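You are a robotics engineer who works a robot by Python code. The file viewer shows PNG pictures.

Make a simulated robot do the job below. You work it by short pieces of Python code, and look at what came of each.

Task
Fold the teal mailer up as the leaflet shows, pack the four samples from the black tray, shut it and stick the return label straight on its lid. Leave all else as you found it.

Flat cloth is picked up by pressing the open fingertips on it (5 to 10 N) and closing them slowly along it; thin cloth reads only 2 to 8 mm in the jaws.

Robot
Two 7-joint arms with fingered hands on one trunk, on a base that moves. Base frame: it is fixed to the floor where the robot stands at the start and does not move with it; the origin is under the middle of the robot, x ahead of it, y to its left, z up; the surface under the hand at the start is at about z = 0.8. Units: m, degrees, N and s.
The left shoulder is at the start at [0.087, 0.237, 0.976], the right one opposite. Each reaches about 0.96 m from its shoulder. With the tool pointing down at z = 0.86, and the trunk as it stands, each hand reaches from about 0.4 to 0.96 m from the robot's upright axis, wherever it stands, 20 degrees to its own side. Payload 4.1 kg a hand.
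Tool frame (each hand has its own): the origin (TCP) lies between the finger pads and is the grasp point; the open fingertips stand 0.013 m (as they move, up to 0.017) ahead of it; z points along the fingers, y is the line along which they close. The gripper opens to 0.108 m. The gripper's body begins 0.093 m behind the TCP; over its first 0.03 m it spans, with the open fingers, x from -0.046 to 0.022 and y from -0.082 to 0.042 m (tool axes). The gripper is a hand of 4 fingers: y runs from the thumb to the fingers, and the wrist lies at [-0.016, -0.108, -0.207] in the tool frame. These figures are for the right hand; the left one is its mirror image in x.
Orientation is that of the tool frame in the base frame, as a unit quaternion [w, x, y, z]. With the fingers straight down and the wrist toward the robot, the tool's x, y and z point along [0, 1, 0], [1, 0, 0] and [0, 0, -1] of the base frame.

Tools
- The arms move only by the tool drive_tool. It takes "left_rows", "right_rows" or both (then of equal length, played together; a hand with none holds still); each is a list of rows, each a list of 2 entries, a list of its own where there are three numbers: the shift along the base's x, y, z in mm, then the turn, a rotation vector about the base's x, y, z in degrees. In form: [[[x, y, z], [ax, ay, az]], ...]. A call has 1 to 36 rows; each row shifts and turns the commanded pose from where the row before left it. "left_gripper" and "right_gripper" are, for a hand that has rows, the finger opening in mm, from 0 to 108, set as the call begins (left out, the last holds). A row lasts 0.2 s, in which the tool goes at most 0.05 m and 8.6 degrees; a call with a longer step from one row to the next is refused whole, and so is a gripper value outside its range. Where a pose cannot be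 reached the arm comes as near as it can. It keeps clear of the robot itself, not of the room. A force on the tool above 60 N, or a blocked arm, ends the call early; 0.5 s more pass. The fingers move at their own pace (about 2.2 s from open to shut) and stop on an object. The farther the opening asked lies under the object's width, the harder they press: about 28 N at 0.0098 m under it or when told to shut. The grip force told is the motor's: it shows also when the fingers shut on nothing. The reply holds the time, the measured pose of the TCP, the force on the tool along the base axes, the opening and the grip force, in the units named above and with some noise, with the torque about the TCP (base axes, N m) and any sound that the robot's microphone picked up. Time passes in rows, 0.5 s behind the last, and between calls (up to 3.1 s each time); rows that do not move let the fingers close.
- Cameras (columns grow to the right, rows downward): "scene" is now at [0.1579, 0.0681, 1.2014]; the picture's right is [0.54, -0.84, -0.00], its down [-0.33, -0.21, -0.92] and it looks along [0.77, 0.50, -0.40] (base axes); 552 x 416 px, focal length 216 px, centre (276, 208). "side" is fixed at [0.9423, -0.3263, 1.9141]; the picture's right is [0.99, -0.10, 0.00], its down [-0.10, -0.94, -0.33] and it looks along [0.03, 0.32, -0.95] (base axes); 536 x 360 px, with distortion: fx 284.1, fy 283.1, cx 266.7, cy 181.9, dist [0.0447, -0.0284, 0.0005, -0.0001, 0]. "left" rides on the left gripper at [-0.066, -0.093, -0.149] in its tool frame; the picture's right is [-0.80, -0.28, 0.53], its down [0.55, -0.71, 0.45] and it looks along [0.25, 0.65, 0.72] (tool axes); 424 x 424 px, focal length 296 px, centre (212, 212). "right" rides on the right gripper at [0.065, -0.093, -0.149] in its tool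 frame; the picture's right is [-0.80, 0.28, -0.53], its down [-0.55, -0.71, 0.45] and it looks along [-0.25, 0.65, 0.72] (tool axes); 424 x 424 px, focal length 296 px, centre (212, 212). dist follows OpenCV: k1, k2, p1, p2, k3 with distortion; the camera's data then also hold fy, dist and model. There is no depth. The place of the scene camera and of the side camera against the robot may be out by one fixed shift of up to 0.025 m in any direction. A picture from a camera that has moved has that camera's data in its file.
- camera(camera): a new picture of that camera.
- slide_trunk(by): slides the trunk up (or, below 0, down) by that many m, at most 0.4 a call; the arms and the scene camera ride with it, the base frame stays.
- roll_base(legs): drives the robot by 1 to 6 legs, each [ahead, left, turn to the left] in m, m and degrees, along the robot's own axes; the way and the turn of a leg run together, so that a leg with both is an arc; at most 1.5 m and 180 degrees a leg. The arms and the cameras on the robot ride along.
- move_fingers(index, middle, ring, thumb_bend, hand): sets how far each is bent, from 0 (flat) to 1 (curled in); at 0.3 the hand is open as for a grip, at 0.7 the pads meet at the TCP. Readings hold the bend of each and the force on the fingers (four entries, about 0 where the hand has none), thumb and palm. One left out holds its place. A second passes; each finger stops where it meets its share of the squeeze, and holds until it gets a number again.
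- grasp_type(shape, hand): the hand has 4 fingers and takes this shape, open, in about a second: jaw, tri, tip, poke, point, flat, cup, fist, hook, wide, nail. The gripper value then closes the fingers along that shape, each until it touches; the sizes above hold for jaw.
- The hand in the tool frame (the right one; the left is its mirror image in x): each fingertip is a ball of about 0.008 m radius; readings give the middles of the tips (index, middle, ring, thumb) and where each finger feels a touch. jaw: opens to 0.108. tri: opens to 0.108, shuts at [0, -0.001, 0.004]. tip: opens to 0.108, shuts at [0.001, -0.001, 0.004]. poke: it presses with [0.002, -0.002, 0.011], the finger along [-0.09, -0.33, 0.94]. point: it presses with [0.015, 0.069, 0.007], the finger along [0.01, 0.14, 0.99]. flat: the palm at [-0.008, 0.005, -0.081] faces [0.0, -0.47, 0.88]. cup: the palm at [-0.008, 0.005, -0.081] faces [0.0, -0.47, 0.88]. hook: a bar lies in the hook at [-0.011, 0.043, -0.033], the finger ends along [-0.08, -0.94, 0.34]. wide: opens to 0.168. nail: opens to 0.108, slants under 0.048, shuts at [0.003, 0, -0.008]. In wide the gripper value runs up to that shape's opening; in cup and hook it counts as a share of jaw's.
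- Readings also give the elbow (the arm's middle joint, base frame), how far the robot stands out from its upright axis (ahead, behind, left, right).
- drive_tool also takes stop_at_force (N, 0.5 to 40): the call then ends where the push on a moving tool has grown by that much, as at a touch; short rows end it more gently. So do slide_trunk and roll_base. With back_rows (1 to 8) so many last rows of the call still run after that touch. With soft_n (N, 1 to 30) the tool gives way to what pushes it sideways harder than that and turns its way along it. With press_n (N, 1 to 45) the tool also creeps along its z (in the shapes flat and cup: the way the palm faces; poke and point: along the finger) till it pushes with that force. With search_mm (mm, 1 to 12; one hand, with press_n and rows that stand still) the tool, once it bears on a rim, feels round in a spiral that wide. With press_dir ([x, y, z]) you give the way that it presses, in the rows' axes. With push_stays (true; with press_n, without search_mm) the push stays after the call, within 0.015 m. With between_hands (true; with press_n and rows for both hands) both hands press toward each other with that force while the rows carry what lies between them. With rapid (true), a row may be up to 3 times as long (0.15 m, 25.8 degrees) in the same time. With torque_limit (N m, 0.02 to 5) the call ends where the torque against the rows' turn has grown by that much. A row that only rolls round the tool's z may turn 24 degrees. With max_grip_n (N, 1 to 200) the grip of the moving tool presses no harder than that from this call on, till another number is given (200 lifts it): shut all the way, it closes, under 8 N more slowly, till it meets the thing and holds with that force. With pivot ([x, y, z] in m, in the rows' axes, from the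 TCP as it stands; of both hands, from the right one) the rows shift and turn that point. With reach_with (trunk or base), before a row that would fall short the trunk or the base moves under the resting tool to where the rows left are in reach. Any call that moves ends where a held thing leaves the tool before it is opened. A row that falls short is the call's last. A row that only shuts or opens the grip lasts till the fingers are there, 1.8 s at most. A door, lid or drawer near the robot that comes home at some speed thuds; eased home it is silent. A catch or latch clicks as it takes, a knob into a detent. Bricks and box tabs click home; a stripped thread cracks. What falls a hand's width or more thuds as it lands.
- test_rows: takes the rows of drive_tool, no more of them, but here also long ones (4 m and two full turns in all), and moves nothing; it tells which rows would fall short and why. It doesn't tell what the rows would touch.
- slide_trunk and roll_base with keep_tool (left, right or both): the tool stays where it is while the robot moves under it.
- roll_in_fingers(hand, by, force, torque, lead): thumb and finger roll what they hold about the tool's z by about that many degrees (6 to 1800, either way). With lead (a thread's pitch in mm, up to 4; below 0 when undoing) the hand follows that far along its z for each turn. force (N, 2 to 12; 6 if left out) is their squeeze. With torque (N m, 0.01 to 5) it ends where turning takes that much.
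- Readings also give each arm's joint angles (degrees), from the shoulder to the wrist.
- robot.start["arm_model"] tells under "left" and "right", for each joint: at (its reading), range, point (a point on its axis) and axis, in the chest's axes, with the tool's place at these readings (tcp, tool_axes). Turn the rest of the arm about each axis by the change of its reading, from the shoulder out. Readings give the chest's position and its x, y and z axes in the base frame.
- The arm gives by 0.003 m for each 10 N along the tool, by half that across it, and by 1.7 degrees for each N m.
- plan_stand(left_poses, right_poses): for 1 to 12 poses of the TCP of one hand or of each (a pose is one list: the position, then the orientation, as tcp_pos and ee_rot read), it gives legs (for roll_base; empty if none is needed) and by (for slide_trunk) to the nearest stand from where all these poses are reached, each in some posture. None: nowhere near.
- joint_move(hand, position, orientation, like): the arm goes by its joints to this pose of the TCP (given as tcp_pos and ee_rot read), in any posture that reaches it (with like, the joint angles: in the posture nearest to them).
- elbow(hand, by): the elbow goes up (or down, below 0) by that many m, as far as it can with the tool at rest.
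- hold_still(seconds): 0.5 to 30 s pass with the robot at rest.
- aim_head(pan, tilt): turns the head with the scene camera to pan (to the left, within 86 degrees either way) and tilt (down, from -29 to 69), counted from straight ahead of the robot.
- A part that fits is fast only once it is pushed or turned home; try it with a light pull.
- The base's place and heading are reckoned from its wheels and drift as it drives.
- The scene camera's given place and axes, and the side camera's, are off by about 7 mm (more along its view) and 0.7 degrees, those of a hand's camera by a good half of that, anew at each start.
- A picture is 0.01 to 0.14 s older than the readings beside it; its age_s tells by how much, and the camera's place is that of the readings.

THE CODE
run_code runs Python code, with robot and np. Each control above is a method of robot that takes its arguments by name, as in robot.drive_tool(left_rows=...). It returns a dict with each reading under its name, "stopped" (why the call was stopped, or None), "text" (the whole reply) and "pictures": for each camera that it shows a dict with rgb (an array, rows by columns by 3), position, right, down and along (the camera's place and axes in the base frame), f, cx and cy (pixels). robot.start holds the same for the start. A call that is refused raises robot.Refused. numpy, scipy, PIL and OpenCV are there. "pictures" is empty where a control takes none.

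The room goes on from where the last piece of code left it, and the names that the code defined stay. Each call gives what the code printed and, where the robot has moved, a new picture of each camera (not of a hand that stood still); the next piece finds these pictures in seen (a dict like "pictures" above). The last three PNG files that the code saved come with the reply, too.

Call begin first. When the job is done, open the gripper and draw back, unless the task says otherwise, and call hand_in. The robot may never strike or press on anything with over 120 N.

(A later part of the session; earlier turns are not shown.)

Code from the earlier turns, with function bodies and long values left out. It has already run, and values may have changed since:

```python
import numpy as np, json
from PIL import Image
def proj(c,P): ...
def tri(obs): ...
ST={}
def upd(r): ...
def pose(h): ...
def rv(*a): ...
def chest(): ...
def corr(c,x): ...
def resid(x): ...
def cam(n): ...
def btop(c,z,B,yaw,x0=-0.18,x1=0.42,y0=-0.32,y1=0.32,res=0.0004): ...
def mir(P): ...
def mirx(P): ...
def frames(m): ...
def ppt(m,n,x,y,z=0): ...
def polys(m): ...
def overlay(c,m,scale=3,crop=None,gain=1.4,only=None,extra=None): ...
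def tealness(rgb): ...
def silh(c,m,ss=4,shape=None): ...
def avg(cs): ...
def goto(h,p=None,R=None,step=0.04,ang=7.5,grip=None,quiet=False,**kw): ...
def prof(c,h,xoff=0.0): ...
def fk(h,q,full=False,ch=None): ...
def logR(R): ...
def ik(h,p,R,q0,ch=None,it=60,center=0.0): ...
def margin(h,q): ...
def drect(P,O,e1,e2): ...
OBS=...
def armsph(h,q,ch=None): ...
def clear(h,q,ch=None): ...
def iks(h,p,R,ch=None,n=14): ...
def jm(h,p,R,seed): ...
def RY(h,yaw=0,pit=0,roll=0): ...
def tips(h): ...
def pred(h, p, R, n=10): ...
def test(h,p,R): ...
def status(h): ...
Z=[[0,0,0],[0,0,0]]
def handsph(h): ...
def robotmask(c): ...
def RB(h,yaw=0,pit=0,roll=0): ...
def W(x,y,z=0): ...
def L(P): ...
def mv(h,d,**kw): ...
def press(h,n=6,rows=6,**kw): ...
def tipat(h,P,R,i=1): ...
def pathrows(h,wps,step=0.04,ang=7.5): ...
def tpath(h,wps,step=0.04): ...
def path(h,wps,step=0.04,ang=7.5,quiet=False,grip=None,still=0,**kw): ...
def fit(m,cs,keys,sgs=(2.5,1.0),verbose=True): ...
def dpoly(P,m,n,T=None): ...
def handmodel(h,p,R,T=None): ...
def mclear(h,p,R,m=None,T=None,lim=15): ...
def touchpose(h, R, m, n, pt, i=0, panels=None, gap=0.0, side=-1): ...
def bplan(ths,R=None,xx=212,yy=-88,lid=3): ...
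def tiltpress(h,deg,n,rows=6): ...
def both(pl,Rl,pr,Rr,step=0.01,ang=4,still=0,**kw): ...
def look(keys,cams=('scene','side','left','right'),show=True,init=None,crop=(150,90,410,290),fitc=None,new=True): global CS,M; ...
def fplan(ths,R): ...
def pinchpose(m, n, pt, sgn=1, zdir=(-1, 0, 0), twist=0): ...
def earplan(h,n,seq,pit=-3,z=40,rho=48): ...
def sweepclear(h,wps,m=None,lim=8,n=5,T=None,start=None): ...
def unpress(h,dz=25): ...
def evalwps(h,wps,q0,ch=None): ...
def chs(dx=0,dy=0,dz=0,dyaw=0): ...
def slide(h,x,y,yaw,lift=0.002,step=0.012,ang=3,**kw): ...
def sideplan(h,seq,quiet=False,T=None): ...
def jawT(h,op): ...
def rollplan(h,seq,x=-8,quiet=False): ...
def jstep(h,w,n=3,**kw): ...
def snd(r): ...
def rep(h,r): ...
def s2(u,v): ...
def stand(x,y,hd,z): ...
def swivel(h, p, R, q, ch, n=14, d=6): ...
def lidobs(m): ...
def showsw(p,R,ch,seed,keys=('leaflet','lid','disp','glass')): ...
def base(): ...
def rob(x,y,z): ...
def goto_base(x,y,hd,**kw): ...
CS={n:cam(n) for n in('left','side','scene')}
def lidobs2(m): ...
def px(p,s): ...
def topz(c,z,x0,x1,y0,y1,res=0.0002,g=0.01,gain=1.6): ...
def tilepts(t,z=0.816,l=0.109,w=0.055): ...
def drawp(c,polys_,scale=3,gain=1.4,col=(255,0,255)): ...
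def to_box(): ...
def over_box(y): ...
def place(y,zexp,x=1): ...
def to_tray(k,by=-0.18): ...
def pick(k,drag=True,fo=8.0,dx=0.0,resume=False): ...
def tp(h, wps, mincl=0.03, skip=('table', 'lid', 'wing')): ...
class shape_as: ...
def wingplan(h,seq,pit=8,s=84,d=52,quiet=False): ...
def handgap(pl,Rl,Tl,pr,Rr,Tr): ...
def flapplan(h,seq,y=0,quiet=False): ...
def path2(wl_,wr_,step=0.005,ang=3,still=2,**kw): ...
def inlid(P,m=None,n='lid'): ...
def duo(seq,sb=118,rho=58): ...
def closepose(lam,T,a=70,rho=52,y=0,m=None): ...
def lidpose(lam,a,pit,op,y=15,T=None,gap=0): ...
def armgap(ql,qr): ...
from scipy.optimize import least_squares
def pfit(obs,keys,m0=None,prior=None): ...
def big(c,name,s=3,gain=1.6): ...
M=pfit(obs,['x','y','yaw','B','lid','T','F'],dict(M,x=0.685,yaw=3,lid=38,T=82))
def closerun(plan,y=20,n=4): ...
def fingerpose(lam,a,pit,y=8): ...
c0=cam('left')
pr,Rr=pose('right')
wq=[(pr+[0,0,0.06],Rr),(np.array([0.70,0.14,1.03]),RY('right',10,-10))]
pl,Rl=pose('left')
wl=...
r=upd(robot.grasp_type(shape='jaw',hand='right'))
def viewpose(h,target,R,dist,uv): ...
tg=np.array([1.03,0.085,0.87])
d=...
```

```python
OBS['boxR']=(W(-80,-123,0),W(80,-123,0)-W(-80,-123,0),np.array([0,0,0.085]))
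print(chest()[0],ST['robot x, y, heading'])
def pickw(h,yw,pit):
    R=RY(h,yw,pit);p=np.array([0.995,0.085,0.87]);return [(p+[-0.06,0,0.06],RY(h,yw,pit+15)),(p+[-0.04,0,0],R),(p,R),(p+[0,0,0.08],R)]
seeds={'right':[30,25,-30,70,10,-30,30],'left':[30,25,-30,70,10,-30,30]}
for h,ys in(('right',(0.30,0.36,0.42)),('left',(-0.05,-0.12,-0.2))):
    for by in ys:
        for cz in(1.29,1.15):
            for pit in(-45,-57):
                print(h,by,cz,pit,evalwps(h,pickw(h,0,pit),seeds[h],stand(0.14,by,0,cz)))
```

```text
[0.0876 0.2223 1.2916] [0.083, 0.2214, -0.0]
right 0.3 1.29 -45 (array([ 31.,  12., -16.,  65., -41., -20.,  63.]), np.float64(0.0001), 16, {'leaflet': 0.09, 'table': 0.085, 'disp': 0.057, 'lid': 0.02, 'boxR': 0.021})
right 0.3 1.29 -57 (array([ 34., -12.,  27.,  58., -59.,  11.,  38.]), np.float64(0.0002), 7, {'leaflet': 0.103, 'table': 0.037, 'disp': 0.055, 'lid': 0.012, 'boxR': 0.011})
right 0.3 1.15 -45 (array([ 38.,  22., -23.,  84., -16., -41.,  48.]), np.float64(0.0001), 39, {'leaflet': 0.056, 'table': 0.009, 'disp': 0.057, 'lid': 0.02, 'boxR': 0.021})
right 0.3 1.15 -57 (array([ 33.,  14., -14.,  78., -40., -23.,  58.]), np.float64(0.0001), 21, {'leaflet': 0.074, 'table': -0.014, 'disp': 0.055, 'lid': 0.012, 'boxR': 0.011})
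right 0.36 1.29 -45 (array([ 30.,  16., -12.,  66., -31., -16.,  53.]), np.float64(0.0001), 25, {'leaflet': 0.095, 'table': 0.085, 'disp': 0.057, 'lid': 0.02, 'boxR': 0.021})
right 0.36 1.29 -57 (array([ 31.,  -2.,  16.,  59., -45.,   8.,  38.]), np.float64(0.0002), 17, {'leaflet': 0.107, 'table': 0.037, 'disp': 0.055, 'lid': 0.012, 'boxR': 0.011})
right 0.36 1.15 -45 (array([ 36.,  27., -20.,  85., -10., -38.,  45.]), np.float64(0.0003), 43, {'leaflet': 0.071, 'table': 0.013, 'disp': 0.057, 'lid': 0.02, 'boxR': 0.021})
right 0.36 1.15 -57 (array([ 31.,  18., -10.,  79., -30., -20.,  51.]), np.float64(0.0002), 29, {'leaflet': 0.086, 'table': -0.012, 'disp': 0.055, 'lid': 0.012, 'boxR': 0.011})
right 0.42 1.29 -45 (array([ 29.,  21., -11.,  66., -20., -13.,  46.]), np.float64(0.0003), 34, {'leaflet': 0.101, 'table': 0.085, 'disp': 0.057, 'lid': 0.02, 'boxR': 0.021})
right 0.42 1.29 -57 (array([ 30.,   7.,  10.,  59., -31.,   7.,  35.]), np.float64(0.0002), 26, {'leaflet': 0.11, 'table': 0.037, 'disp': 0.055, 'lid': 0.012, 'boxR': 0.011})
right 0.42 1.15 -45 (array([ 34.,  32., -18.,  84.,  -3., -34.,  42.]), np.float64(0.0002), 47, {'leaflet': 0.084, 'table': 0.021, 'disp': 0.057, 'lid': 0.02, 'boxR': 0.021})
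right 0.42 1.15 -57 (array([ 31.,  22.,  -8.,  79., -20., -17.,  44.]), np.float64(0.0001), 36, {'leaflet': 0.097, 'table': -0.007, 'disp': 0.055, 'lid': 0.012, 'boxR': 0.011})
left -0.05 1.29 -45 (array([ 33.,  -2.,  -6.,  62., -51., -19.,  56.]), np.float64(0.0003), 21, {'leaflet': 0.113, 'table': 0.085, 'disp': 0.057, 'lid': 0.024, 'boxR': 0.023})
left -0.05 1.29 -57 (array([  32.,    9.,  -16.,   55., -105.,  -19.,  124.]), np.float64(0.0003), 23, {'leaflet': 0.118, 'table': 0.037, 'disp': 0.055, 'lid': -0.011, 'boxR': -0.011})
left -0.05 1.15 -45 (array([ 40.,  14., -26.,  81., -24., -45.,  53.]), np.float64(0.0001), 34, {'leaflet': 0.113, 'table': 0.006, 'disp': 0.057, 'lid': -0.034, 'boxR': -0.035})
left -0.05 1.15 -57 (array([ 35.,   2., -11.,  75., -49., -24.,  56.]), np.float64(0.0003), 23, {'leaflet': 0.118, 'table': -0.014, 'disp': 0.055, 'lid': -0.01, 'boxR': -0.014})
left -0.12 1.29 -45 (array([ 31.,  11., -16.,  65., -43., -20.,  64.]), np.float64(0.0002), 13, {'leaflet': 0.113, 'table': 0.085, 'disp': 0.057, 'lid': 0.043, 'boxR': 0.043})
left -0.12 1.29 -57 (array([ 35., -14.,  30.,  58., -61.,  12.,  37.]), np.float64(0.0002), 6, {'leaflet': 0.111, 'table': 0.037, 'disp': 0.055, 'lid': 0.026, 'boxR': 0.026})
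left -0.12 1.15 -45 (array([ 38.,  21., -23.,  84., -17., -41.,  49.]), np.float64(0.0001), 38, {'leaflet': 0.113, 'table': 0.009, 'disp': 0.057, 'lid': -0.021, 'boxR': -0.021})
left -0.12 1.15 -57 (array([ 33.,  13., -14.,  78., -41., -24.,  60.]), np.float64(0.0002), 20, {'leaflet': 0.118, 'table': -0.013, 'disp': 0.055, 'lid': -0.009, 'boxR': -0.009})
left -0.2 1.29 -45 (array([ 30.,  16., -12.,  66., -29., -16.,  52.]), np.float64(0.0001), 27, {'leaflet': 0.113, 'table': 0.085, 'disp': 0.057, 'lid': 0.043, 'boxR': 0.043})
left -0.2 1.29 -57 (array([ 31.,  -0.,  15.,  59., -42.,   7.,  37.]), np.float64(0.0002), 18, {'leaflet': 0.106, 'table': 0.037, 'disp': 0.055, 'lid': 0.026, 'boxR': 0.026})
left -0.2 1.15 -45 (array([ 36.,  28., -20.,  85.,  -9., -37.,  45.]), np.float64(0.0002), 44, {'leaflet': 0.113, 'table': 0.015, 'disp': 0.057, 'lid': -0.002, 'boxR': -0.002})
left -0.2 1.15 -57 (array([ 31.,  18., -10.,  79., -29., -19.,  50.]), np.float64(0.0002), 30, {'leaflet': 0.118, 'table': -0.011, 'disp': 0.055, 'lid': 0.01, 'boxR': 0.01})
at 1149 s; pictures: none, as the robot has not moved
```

```python
print([ (j['range']) for j in robot.start['arm_model']['right']['joints']] if 'joints' in robot.start['arm_model']['right'] else robot.start['arm_model']['right'].keys())
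def RU(th=0,yaw=0,roll=0):
    t=np.radians(th);z=np.array([np.cos(t),0,-np.sin(t)]);y=np.array([-np.sin(t),0,-np.cos(t)]);return rv(0,0,yaw)@rv(roll,0,0)@np.array([np.cross(y,z),y,z]).T
for h,by in(('right',0.22),('right',0.32),('left',-0.05),('left',0.1)):
    for th in(0,15):
        for cz in(1.29,1.2):
            ch=stand(0.14,by,0,cz);best=[]
            for seed in([30,25,-30,70,10,-30,160],[30,25,-30,70,10,-30,-160],[30,25,-30,70,120,30,30],[30,25,-30,70,-120,30,-30],[30,25,-30,70,90,-30,90],[30,25,-30,70,-90,-30,-90],[30,25,-30,70,0,30,-150]):
                a=evalwps(h,[(np.array([0.995,0.085,0.87]),RU(th))],seed,ch)
                if a[1]<0.002:best.append(a)
            best.sort(key=lambda a:-a[2]);print(h,by,th,cz,[(a[0].astype(int).tolist(),a[2]) for a in best[:3]],best[0][3] if best else '')
```

```text
dict_keys(['at', 'range', 'point', 'axis', 'slides', 'tcp', 'tool_axes'])
right 0.22 0 1.29 [([40, 13, -45, 57, -8, -43, -118], 36), ([40, 12, -43, 57, -8, -43, -119], 35), ([39, 11, -42, 56, -9, -43, -121], 34)] {'leaflet': 0.071, 'table': 0.021, 'disp': 0.052, 'lid': 0.072, 'boxR': 0.072}
right 0.22 0 1.2 [([43, 19, -46, 72, 1, -56, -122], 42), ([43, 19, -46, 72, 1, -56, -121], 42), ([44, 19, -47, 72, 1, -56, -121], 42)] {'leaflet': 0.038, 'table': 0.021, 'disp': 0.052, 'lid': 0.072, 'boxR': 0.072}
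right 0.22 15 1.29 [([50, 18, -56, 60, 21, -55, -123], 41), ([48, 16, -50, 60, 18, -57, -127], 39), ([47, 15, -48, 59, 17, -57, -129], 38)] {'leaflet': 0.052, 'table': 0.046, 'disp': 0.052, 'lid': 0.11, 'boxR': 0.11}
right 0.22 15 1.2 [([54, 25, -56, 73, 27, -66, -122], 48), ([51, 22, -49, 72, 23, -68, -127], 45), ([51, 20, -46, 72, 21, -69, -129], 43)] {'leaflet': 0.02, 'table': 0.046, 'disp': 0.052, 'lid': 0.11, 'boxR': 0.11}
right 0.32 0 1.29 [([39, 25, -50, 63, 0, -39, -117], 48), ([38, 24, -47, 62, 0, -39, -120], 47), ([37, 23, -45, 62, 0, -39, -122], 46)] {'leaflet': 0.084, 'table': 0.021, 'disp': 0.052, 'lid': 0.072, 'boxR': 0.072}
right 0.32 0 1.2 [([42, 32, -50, 77, 9, -51, -120], 52), ([42, 32, -49, 77, 9, -51, -121], 51), ([41, 30, -46, 77, 8, -51, -123], 49)] {'leaflet': 0.054, 'table': 0.021, 'disp': 0.052, 'lid': 0.072, 'boxR': 0.072}
right 0.32 15 1.29 [([49, 31, -62, 66, 29, -50, -123], 49), ([46, 28, -52, 65, 25, -52, -130], 42), ([46, 28, -53, 65, 25, -52, -130], 42)] {'leaflet': 0.068, 'table': 0.046, 'disp': 0.052, 'lid': 0.11, 'boxR': 0.11}
right 0.32 15 1.2 [([54, 38, -61, 78, 35, -59, -122], 50), ([49, 33, -50, 77, 30, -63, -130], 42), ([49, 33, -49, 77, 30, -64, -130], 42)] {'leaflet': 0.041, 'table': 0.046, 'disp': 0.052, 'lid': 0.11, 'boxR': 0.11}
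left -0.05 0 1.29 [([40, 13, -45, 57, -8, -43, -118], 36), ([40, 12, -43, 56, -8, -43, -119], 35), ([39, 11, -42, 56, -9, -43, -121], 34)] {'leaflet': 0.142, 'table': 0.021, 'disp': 0.052, 'lid': 0.063, 'boxR': 0.062}
left -0.05 0 1.2 [([43, 19, -46, 72, 1, -56, -122], 42), ([43, 19, -46, 72, 1, -56, -121], 42), ([44, 19, -46, 72, 1, -56, -121], 42)] {'leaflet': 0.142, 'table': 0.021, 'disp': 0.052, 'lid': 0.022, 'boxR': 0.023}
left -0.05 15 1.29 [([50, 18, -56, 60, 21, -55, -123], 41), ([48, 16, -50, 59, 18, -56, -127], 39), ([47, 15, -48, 59, 17, -57, -129], 38)] {'leaflet': 0.144, 'table': 0.046, 'disp': 0.052, 'lid': 0.111, 'boxR': 0.11}
left -0.05 15 1.2 [([54, 25, -56, 73, 27, -66, -122], 48), ([51, 22, -49, 72, 23, -68, -127], 45), ([51, 20, -46, 72, 21, -69, -129], 43)] {'leaflet': 0.144, 'table': 0.046, 'disp': 0.052, 'lid': 0.08, 'boxR': 0.084}
left 0.1 0 1.29 [([75, 2, -100, 29, -142, 35, 86], 22), ([49, -7, -41, 32, -21, -40, -109], 16), ([49, -8, -39, 32, -23, -39, -110], 15)] {'leaflet': 0.142, 'table': 0.021, 'disp': 0.052, 'lid': 0.085, 'boxR': 0.084}
left 0.1 0 1.2 [([51, 1, -47, 55, -8, -57, -116], 24), ([50, 0, -45, 54, -9, -57, -117], 23), ([50, -1, -42, 54, -11, -56, -119], 22)] {'leaflet': 0.142, 'table': 0.021, 'disp': 0.052, 'lid': 0.033, 'boxR': 0.034}
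left 0.1 15 1.29 [([57, -4, -50, 35, 11, -52, -122], 19), ([72, 3, -75, 21, -128, 41, 49], 19), ([57, -4, -50, 35, 11, -52, -123], 19)] {'leaflet': 0.144, 'table': 0.046, 'disp': 0.052, 'lid': 0.118, 'boxR': 0.118}
left 0.1 15 1.2 [([76, 13, -72, 41, -131, 54, 55], 33), ([60, 4, -52, 55, 18, -67, -121], 27), ([59, 3, -50, 54, 16, -67, -123], 26)] {'leaflet': 0.144, 'table': 0.046, 'disp': 0.052, 'lid': 0.122, 'boxR': 0.122}
at 1149 s; pictures: none, as the robot has not moved
```

```python
wl=[(np.array([0.58,0.385,1.05]),RY('left',10,-5))]
assert tp('left',wl);print(handgap(*wl[0],None,*pose('right'),None))
wq=[(np.array([0.69,0.07,1.08]),RY('right',10,-10))]
assert tp('right',wq)
path('right',wq,step=0.03,grip=50,quiet=True);path('left',wl,step=0.03,grip=50,quiet=True)
pt=np.array([0.72,0.06,1.08]);Rt=RU(30)
q0=np.array(ST['right_joint angles']);q1,e=ik('right',pt,Rt,[50,45,-60,120,30,-80,-125],it=80,center=0.05);print(q0,np.round(q1),e,margin('right',q1))
for u in np.linspace(0,1,9):
    q=q0+(q1-q0)*u;P,R=fk('right',q)[:2];print(round(u,2),P.round(3),{k:v for k,v in clear('right',q).items() if v<0.2},armgap(ST['left_joint angles'],q))
print(clear('left',ST['left_joint angles'],chs(dx=0.042,dy=0.11)))
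```

```text
left pred q [  24.   29.  -31.  143.   17. -111.   45.] err 0.0201 margin 1 {'glass': 0.13}
    every row is in reach
(0.141, 'cam', 'cam')
right pred q [ 58.  60. -65. 132.  30. -77.  78.] err 0.0 margin 12 {}
    every row is in reach
[ 57.   60.3 -64.6 133.4  29.6 -76.8  78.3] [ 69.  54. -70. 127.  59. -87. -94.] 1.2856475836531768e-05 17.19852677659094
0.0 [0.684 0.069 1.083] {'leaflet': 0.155} 0.195
0.12 [0.682 0.056 1.074] {'leaflet': 0.162} 0.2
0.25 [0.683 0.044 1.07 ] {'leaflet': 0.167} 0.216
0.38 [0.687 0.034 1.07 ] {'leaflet': 0.171} 0.239
0.5 [0.694 0.029 1.072] {'leaflet': 0.172} 0.236
0.62 [0.702 0.029 1.076] {'leaflet': 0.171} 0.232
0.75 [0.711 0.034 1.079] {'leaflet': 0.168} 0.229
0.88 [0.717 0.045 1.081] {'leaflet': 0.163} 0.226
1.0 [0.72 0.06 1.08] {'leaflet': 0.157} 0.223
{'glass': 0.091, 'rack': 0.178, 'leaflet': 0.569, 'leaflet2': 0.475, 'window': 0.507, 'table': 0.145, 'disp': 0.545, 'lid': 0.241, 'boxR': 0.386}
at 1153 s; pictures: scene, right, left, side
```

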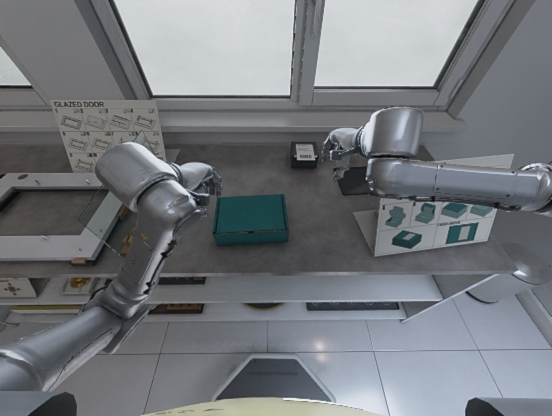

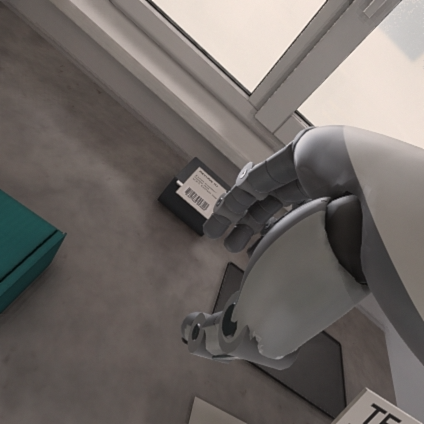

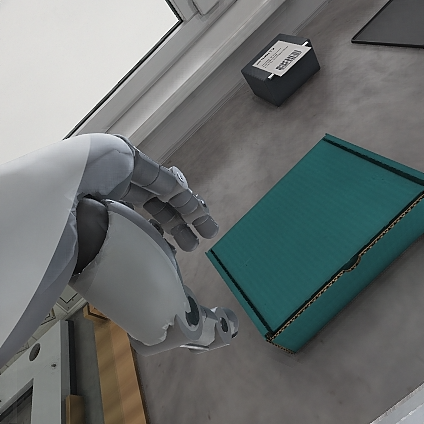

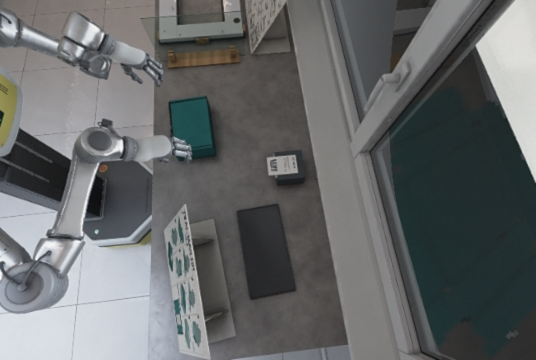

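```python
status('left')
r=jm('right',pt,Rt,list(q1))
wl=[(np.array([0.70,0.32,1.05]),RY('left',15,-10))]
assert tp('left',wl);print(handgap(*wl[0],None,*pose('right'),None))
path('left',wl,step=0.03,quiet=True);status('left');status('right')
for h in('left','right'):print(clear(h,ST[h+'_joint angles'],chs(dx=0.042,dy=0.11)))
```

```text
left q [22.2, 18.6, -25.7, 144.3, 10.0, -115.3, 33.5] elb [0.3323, 0.5572, 0.965] {'glass': 0.186, 'rack': 0.227, 'leaflet': 0.474, 'leaflet2': 0.558, 'window': 0.549, 'table': 0.174, 'disp': 0.513, 'lid': 0.23, 'boxR': 0.31}
plan [ 76.  57. -78. 127.  61. -81. -90.] 0.0 16.89957899395506 {'glass': 0.588, 'rack': 0.61, 'leaflet': 0.157, 'leaflet2': 0.739, 'window': 0.506, 'table': 0.281, 'disp': 0.397, 'lid': 0.217, 'boxR': 0.217}
right p [0.719  0.0594 1.0799] F [1.4, 1.0, 0.6] op 0.05 gf 0.0 ff [0.0, 0.0, 0.0, 0.1, 0.0, 0.1]
[75.2, 57.2, -77.9, 128.0, 60.3, -80.7, -90.1] [0.4789, -0.247, 1.3069]
left pred q [ 31.  16. -27. 123.  11. -97.  30.] err 0.0 margin 5 {}
    every row is in reach
(0.158, 'cam', 'wr')
left q [31.3, 15.8, -27.1, 123.5, 10.7, -97.4, 29.9] elb [0.386, 0.5302, 0.992] {'glass': 0.161, 'rack': 0.211, 'leaflet': 0.399, 'leaflet2': 0.516, 'window': 0.437, 'table': 0.16, 'disp': 0.409, 'lid': 0.19, 'boxR': 0.27}
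right q [75.2, 57.2, -77.9, 128.1, 60.2, -80.7, -89.9] elb [0.4789, -0.247, 1.3069] {'glass': 0.59, 'rack': 0.612, 'leaflet': 0.158, 'leaflet2': 0.743, 'window': 0.51, 'table': 0.282, 'disp': 0.401, 'lid': 0.219, 'boxR': 0.219}
{'glass': 0.06, 'rack': 0.157, 'leaflet': 0.492, 'leaflet2': 0.419, 'window': 0.395, 'table': 0.142, 'disp': 0.444, 'lid': 0.219, 'boxR': 0.334}
{'glass': 0.481, 'rack': 0.517, 'leaflet': 0.229, 'leaflet2': 0.633, 'window': 0.468, 'table': 0.282, 'disp': 0.369, 'lid': 0.197, 'boxR': 0.197}
at 1158 s; pictures: scene, right, left, side
```

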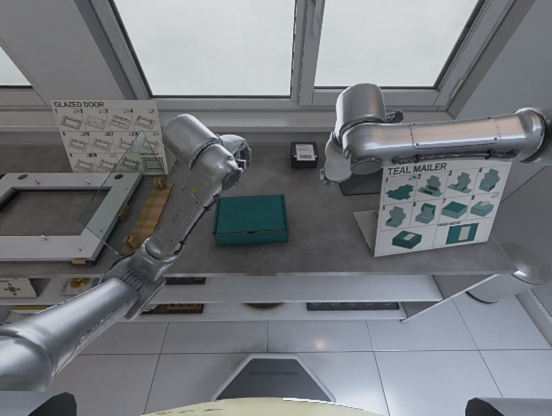

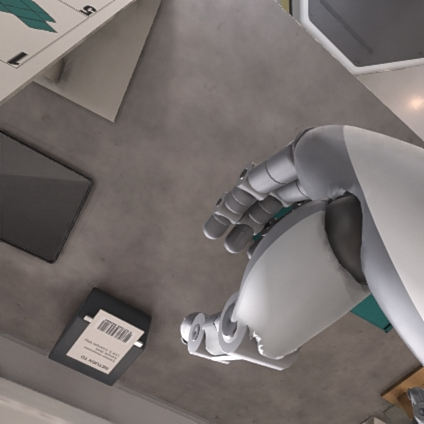

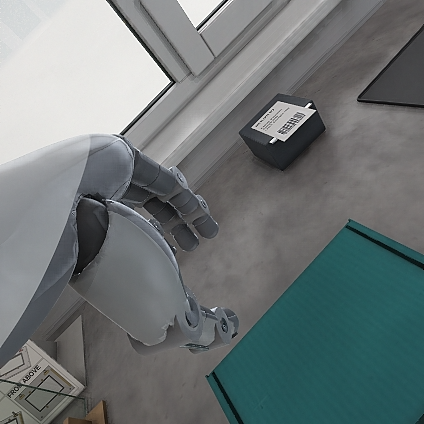

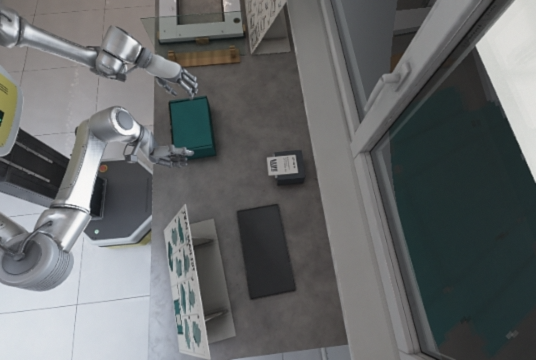

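```python
wl=[(np.array([0.70,0.28,1.05]),RY('left',12,-10))]
assert tp('left',wl);print(handgap(*wl[0],None,*pose('right'),None))
path('left',wl,step=0.03,quiet=True)
c=clear('left',ST['left_joint angles'],chs(dx=0.042,dy=0.09));print(c);assert c['glass']>0.07
goto_base(0.125,0.311,0)
status('left');status('right')
look(['x','y','yaw'],fitc=('scene','left','right'),crop=(150,100,440,310))
V1=dict(CS)
```

```text
left pred q [ 34.  11. -32. 120.   5. -99.  34.] err 0.0 margin 16 {}
    every row is in reach
(0.115, 'cam', 'fl')
{'glass': 0.075, 'rack': 0.159, 'leaflet': 0.431, 'leaflet2': 0.457, 'window': 0.397, 'table': 0.143, 'disp': 0.412, 'lid': 0.189, 'boxR': 0.299}
base [0.1233, 0.3102, -0.0]  []
left q [34.2, 12.7, -32.2, 121.0, 5.7, -99.7, 36.1] elb [0.4449, 0.5911, 0.9965] {'glass': 0.075, 'rack': 0.158, 'leaflet': 0.431, 'leaflet2': 0.456, 'window': 0.396, 'table': 0.141, 'disp': 0.411, 'lid': 0.188, 'boxR': 0.298}
right q [75.3, 57.0, -78.0, 128.0, 60.1, -81.0, -89.9] elb [0.5202, -0.1567, 1.3082] {'glass': 0.5, 'rack': 0.533, 'leaflet': 0.223, 'leaflet2': 0.648, 'window': 0.467, 'table': 0.282, 'disp': 0.366, 'lid': 0.197, 'boxR': 0.197}
{'x': 0.6854, 'y': 0.3031, 'yaw': 4.7} rms 0.087
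at 1161 s; pictures: scene, right, left, side, v.png
```

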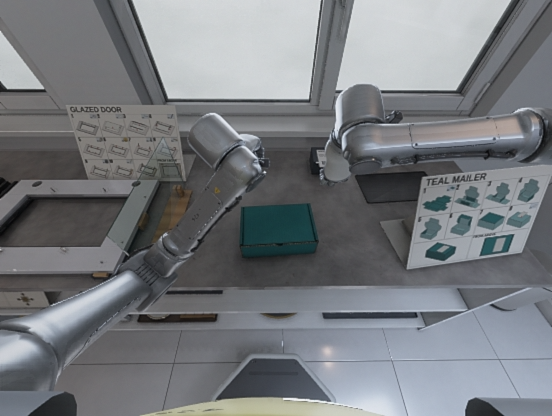

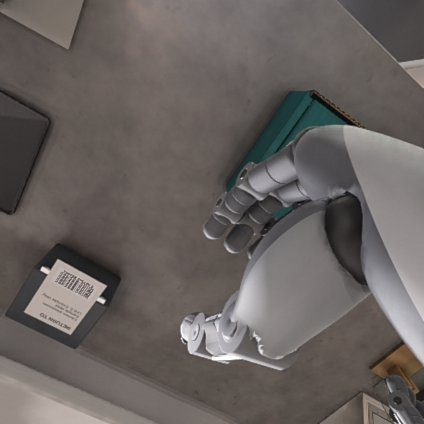

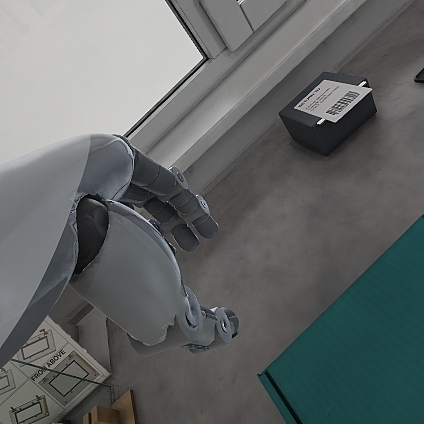

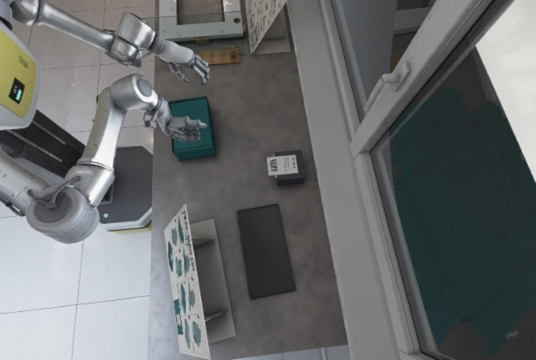

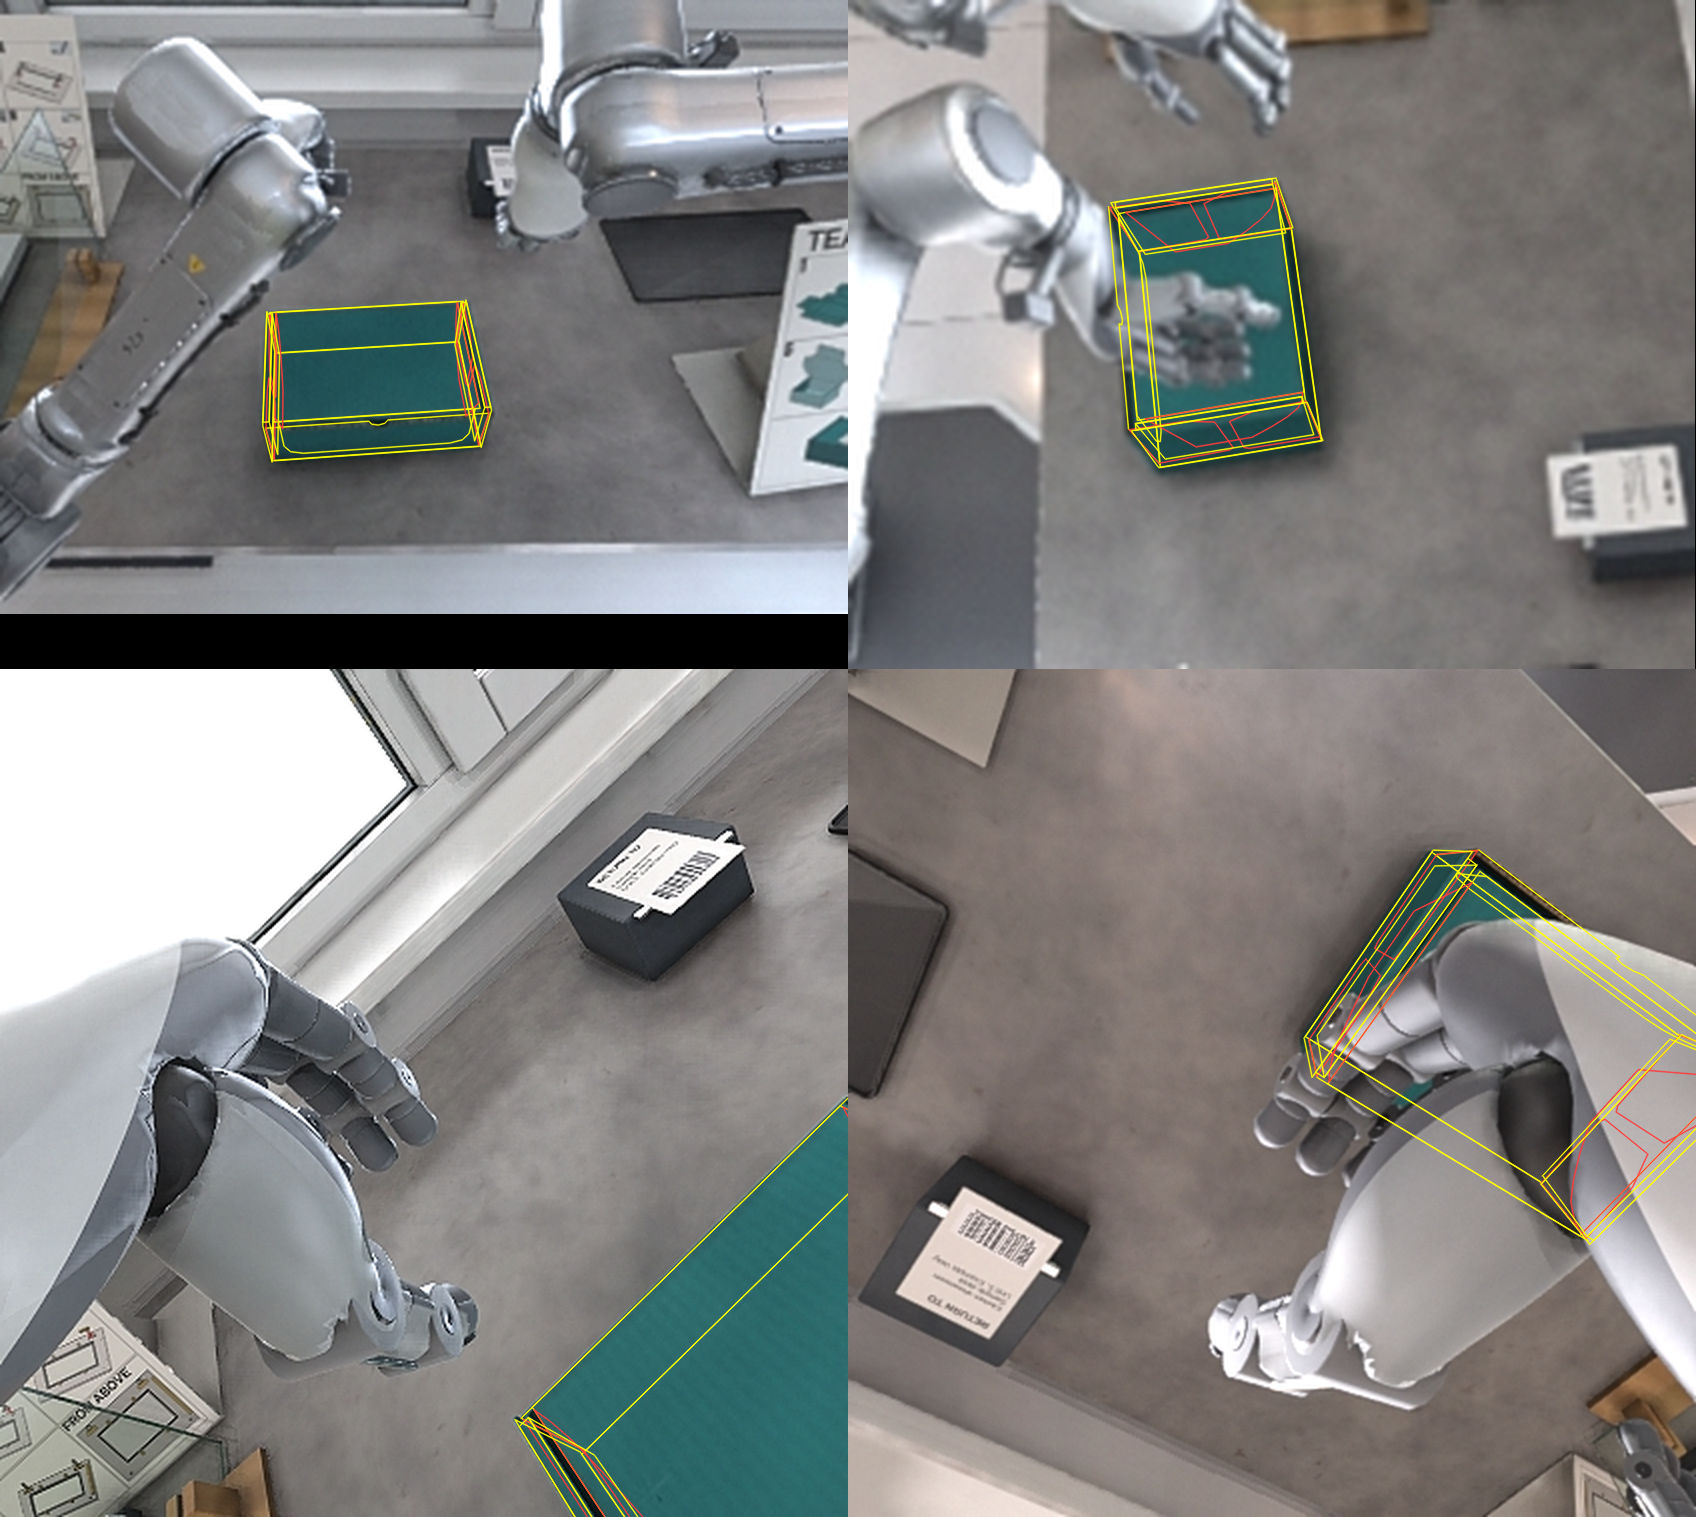

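```python
def u2(p,ox=0):return ((p[0]-ox)/2-0.25,(p[1]-669)/2-0.25)
Lc=[(586,877),(653,828),(745,848),(667,914)];Rc=[(991,1338),(896,1295),(961,1187),(1063,1241)]
LAB=[]
for a,b in zip(Lc,Rc):
    o=tri([(V1['left'],*u2(a)),(V1['right'],*u2(b,848))]);print(o);LAB.append(o[0] if isinstance(o,tuple) else o)
LAB=np.array(LAB);print([round(np.linalg.norm(LAB[i]-LAB[(i+1)%4])*1000,1) for i in range(4)])
```

```text
(array([1.0865, 0.1281, 0.8866]), [array([0.7, 0.4]), array([-0.3,  1. ])])
(array([1.0928, 0.0519, 0.8784]), [array([-1.6, -0.8]), array([ 0.9, -2.3])])
(array([0.9873, 0.0487, 0.8719]), [array([-0.6, -0.2]), array([ 0.2, -0.6])])
(array([0.9834, 0.1282, 0.8758]), [array([0.3, 0.2]), array([-0.1,  0.4])])
[np.float64(76.9), np.float64(105.8), np.float64(79.7), np.float64(103.6)]
at 1161 s; pictures: none, as the robot has not moved
```

```python
OBS['disp']=(np.array([0.985,0.02,0.885]),np.array([0.14,0,0]),np.array([0,0.135,0]))
tg=np.array([1.03,0.09,0.877])
for yw,pit,dist,uv in[(30,-25,0.33,(320,170)),(40,-30,0.33,(320,170)),(50,-30,0.33,(320,170)),(40,-35,0.36,(330,150))]:
    R=RY('left',yw,pit);p,d=viewpose('left',tg,R,dist,uv);print(yw,pit,p.round(3),d.round(2),evalwps('left',[(p,R)],ST['left_joint angles']),handgap(p,R,None,np.array([0.99,0.09,0.877]),RU(8),None),handgap(p,R,None,np.array([0.90,0.10,0.90]),RU(8),None))
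wq=[(np.array([0.84,0.12,1.0]),RU(20)),(np.array([0.92,0.10,0.93]),RU(12))]
print(tp('right',wq))
```

```text
30 -25 [0.957 0.25  0.933] [ 0.71 -0.54 -0.46] (array([ 50.,   8., -43.,  60.,  15., -33.,  28.]), np.float64(0.0), 31, {'glass': 0.096, 'lid': 0.126, 'boxR': 0.146}) (0.091, 'cam', 'wr') (0.098, 'cam', 'wr')
40 -30 [0.982 0.263 0.921] [ 0.63 -0.67 -0.38] (array([ 55.,  12., -49.,  52.,  46., -18.,   3.]), np.float64(0.0), 35, {'glass': 0.083, 'lid': 0.109}) (0.131, 'It', 'Tt') (0.147, 'Id', 'Tt')
50 -30 [1.013 0.269 0.921] [ 0.5  -0.77 -0.38] (array([ 65.,   5., -27.,  28.,  89., -32., -60.]), np.float64(0.0156), 26, {'lid': 0.123}) (0.137, 'It', 'Tt') (0.166, 'Id', 'Tt')
40 -35 [0.973 0.302 0.904] [ 0.62 -0.74 -0.27] (array([ 50.,  17., -52.,  57.,  46., -10.,   5.]), np.float64(0.0), 40, {'glass': 0.039, 'lid': 0.076}) (0.161, 'It', 'Rt') (0.169, 'It', 'Rt')
right pred q [ 60.  45. -85.  90.  26. -53. -95.] err 0.0 margin 21 {'leaflet': 0.083, 'table': 0.101, 'disp': 0.135, 'lid': 0.068, 'boxR': 0.068}
    every row is in reach
True
at 1161 s; pictures: scene, side
```

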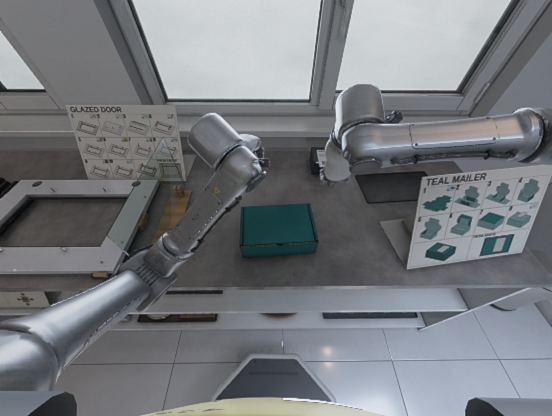

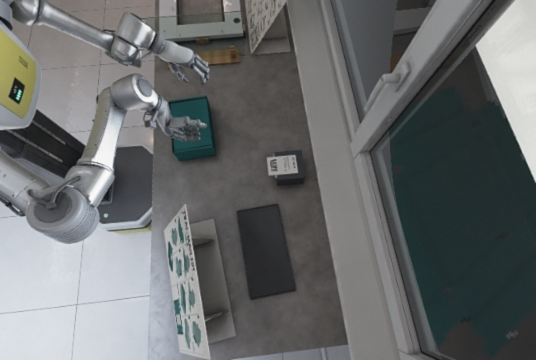

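```python
path('right',wq,step=0.025,quiet=True,still=2);status('right')
R=RY('left',33,-23);p,d=viewpose('left',tg,R,0.33,(320,170))
wl=[(np.array([0.84,0.30,1.02]),RY('left',18,-12)),(p,R)]
print(p,[handgap(a,b,None,*pose('right'),None) for a,b in wl])
assert tp('left',wl,mincl=0.06)
path('left',wl,step=0.025,quiet=True,still=3);status('left');print(armgap(ST['left_joint angles'],ST['right_joint angles']))
V2={n:cam(n) for n in('left','right')}
Image.fromarray(np.hstack([drawp(V2[n],[LAB],2) for n in('left','right')])).save('a.png')
```

```text
right q [59.6, 45.8, -84.6, 91.7, 25.6, -53.8, -94.6] elb [0.5166, -0.1256, 1.1801] {'glass': 0.523, 'rack': 0.513, 'leaflet': 0.084, 'leaflet2': 0.587, 'window': 0.316, 'table': 0.104, 'disp': 0.139, 'lid': 0.068, 'boxR': 0.068}
[0.967  0.2523 0.9384] [(0.108, 'cam', 'wr'), (0.103, 'cam', 'fl')]
left pred q [ 52.   7. -38.  58.  24. -35.  15.] err 0.0002 margin 21 {'glass': 0.074, 'table': 0.145, 'lid': 0.139}
    every row is in reach
left q [52.7, 9.5, -43.5, 60.0, 24.7, -34.0, 21.2] elb [0.527, 0.5389, 1.0826] {'glass': 0.09, 'rack': 0.219, 'leaflet': 0.359, 'leaflet2': 0.376, 'window': 0.185, 'table': 0.202, 'disp': 0.163, 'lid': 0.142, 'boxR': 0.165}
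0.101
at 1168 s; pictures: scene, right, left, side, a.png
```

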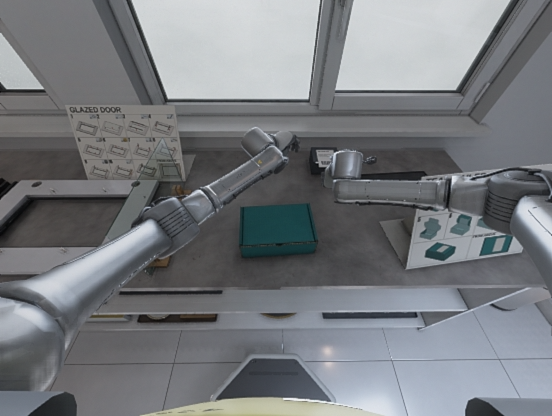

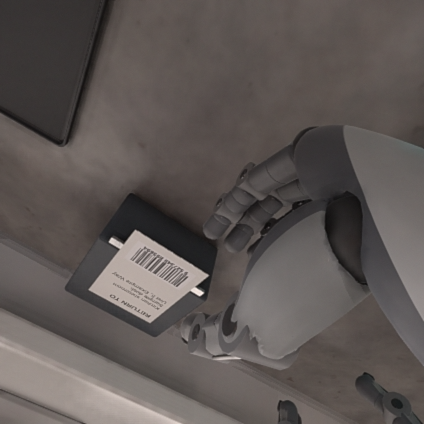

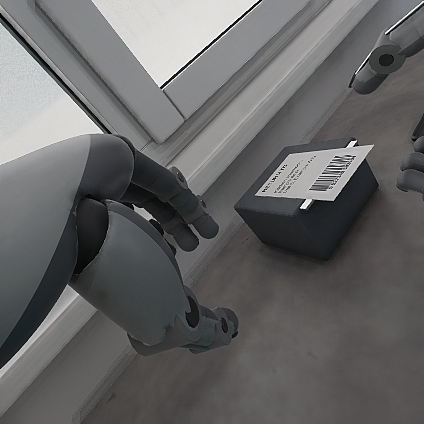

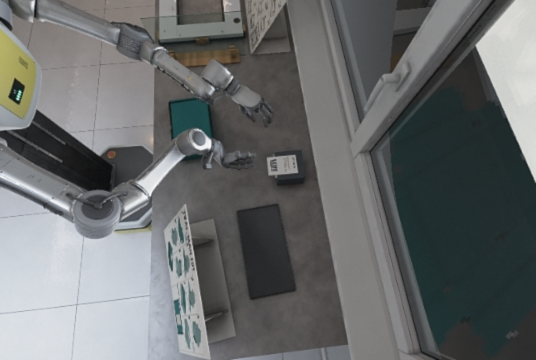

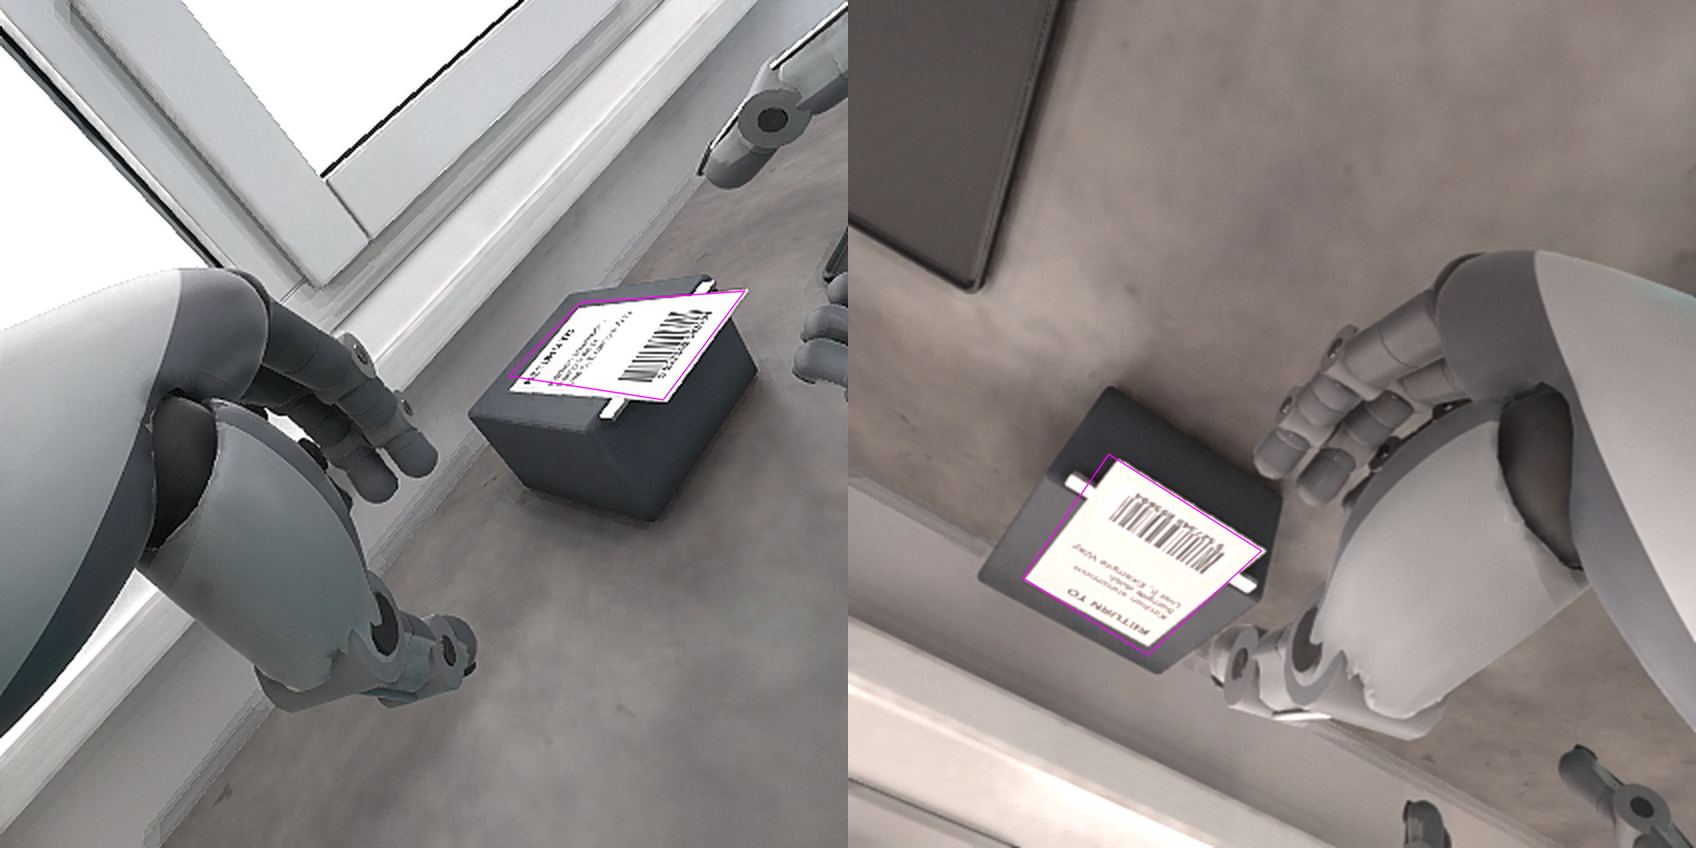

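```python
from scipy.ndimage import map_coordinates,gaussian_filter
def labR(v):return rv(0,0,v[3])@rv(0,v[4],0)@rv(v[5],0,0)
def labC(v):
    a,b=v[6]/2,v[7]/2;return np.array(v[:3])/1000+np.array([[a,b,0],[a,-b,0],[-a,-b,0],[-a,b,0]])@labR(v).T/1000
def labedges(c,v,rad=4,n=22,thr=10,sides=(0,1,2,3),skip=None):
    g=gaussian_filter(c['rgb'].astype(float).min(2),0.6);C=labC(v);P=proj(c,C);cen=P.mean(0);out=[]
    for i in sides:
        a,b=P[i],P[(i+1)%4];t=(b-a)/np.linalg.norm(b-a);nn=np.array([t[1],-t[0]]);nn*=np.sign(nn@(a-cen))
        for u in np.linspace(0.06,0.94,n):
            p=proj(c,(C[i]+(C[(i+1)%4]-C[i])*u)[None])[0];s=np.arange(-rad,rad+.01,0.25);q=p+s[:,None]*nn
            if q.min()<1 or q[:,0].max()>g.shape[1]-2 or q[:,1].max()>g.shape[0]-2:continue
            pr=map_coordinates(g,[q[:,1],q[:,0]],order=1);d=-np.gradient(pr,0.25);k=d.argmax()
            if d[k]<thr or k<2 or k>len(s)-3:continue
            w=np.clip(d[k-4 if k>4 else 0:k+5]-d[k]*0.5,0,None);ss=(s[k-4 if k>4 else 0:k+5]*w).sum()/w.sum()
            out.append((i,p+ss*nn))
    return out
def labfit(cams,v,free=range(8),rads=(7,4,2.5),**kw):
    v=np.array(v,float);free=list(free)
    for rad in rads:
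        E=[labedges(c,v,rad,**kw) for c in cams]
        def f(x):
            w=v.copy();w[free]=x;o=[]
            for c,e in zip(cams,E):
                P=proj(c,labC(w))
                for i,q in e:
                    a,b=P[i],P[(i+1)%4];t=(b-a)/np.linalg.norm(b-a);o.append((q-a)@[t[1],-t[0]])
            return np.array(o)
        s=least_squares(f,v[free],loss='soft_l1',f_scale=0.4);v[free]=s.x
    print(v.round(2).tolist(),'n',[len(e) for e in E],'mad',round(float(np.median(np.abs(s.fun))),2));return v
Lc=[(510,391),(580,305),(748,289),(668,403)];Rc=[(1147-848,650),(1025-848,579),(1116-848,459),(1266-848,550)]
LAB=np.array([tri([(V2['left'],a[0]/2-.25,a[1]/2-.25),(V2['right'],b[0]/2-.25,b[1]/2-.25)])[0] for a,b in zip(Lc,Rc)]);print(LAB.round(4))
v0=[*(LAB.mean(0)*1000),0,0,0,105,78]
LV=labfit([V2['left'],V2['right']],v0)
LVr=labfit([V2['right'],V1['right']],LV)
LVa=labfit([V2['left'],V2['right'],V1['left'],V1['right']],LV)
for nm,a,b in[('blockFL bottom',(655,522),(1281-848,497)),('blockFR bottom',(758,375),(1110-848,385)),('blockBL top',(468,410),(1157-848,675)),('bar L',(606,418),(1255-848,589)),('bar R',(711,281),(1066-848,480))]:
    print(nm,tri([(V2['left'],a[0]/2-.25,a[1]/2-.25),(V2['right'],b[0]/2-.25,b[1]/2-.25)]))
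def crop(c,P,half=70,s=6,polys_=None,gain=1.3):
    im=np.array(drawp(c,polys_ or [],s,gain));u=proj(c,np.asarray(P)[None])[0];x=int(np.clip(u[0]-half,0,c['rgb'].shape[1]-2*half)*s);y=int(np.clip(u[1]-half,0,c['rgb'].shape[0]-2*half)*s);return im[y:y+2*half*s,x:x+2*half*s]
Image.fromarray(np.hstack([crop(V2[n],LV[:3]/1000,80,5,[labC(LV)]) for n in('left','right')])).save('a.png')
```

```text
[[1.0945 0.1301 0.8772]
 [1.0932 0.0533 0.8776]
 [0.9826 0.0522 0.8756]
 [0.9807 0.1295 0.8756]]
[1039.3, 91.44, 875.82, 0.39, 0.32, 0.23, 116.38, 76.86] n [86, 85] mad 0.22
[1037.11, 90.13, 878.71, 0.68, 2.06, 0.45, 120.57, 75.42] n [86, 86] mad 0.48
[1039.76, 90.93, 875.87, 0.32, 0.53, 0.1, 117.35, 76.82] n [86, 85, 87, 86] mad 0.54
blockFL bottom (array([1.0148, 0.1486, 0.8011]), [array([-0.9, -0.6]), array([ 0.5, -0.7])])
blockFR bottom (array([1.0168, 0.0325, 0.7988]), [array([-1.3, -0.7]), array([ 0.9, -1.2])])
blockBL top (array([1.1192, 0.1488, 0.8756]), [array([-0.4, -0.3]), array([ 0.3, -0.6])])
bar L (array([1.0077, 0.1422, 0.8756]), [array([-0.5, -0.3]), array([ 0.3, -0.5])])
bar R (array([1.0095, 0.0407, 0.8755]), [array([-1.2, -0.7]), array([ 1. , -1.4])])
at 1168 s; pictures: a.png
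```

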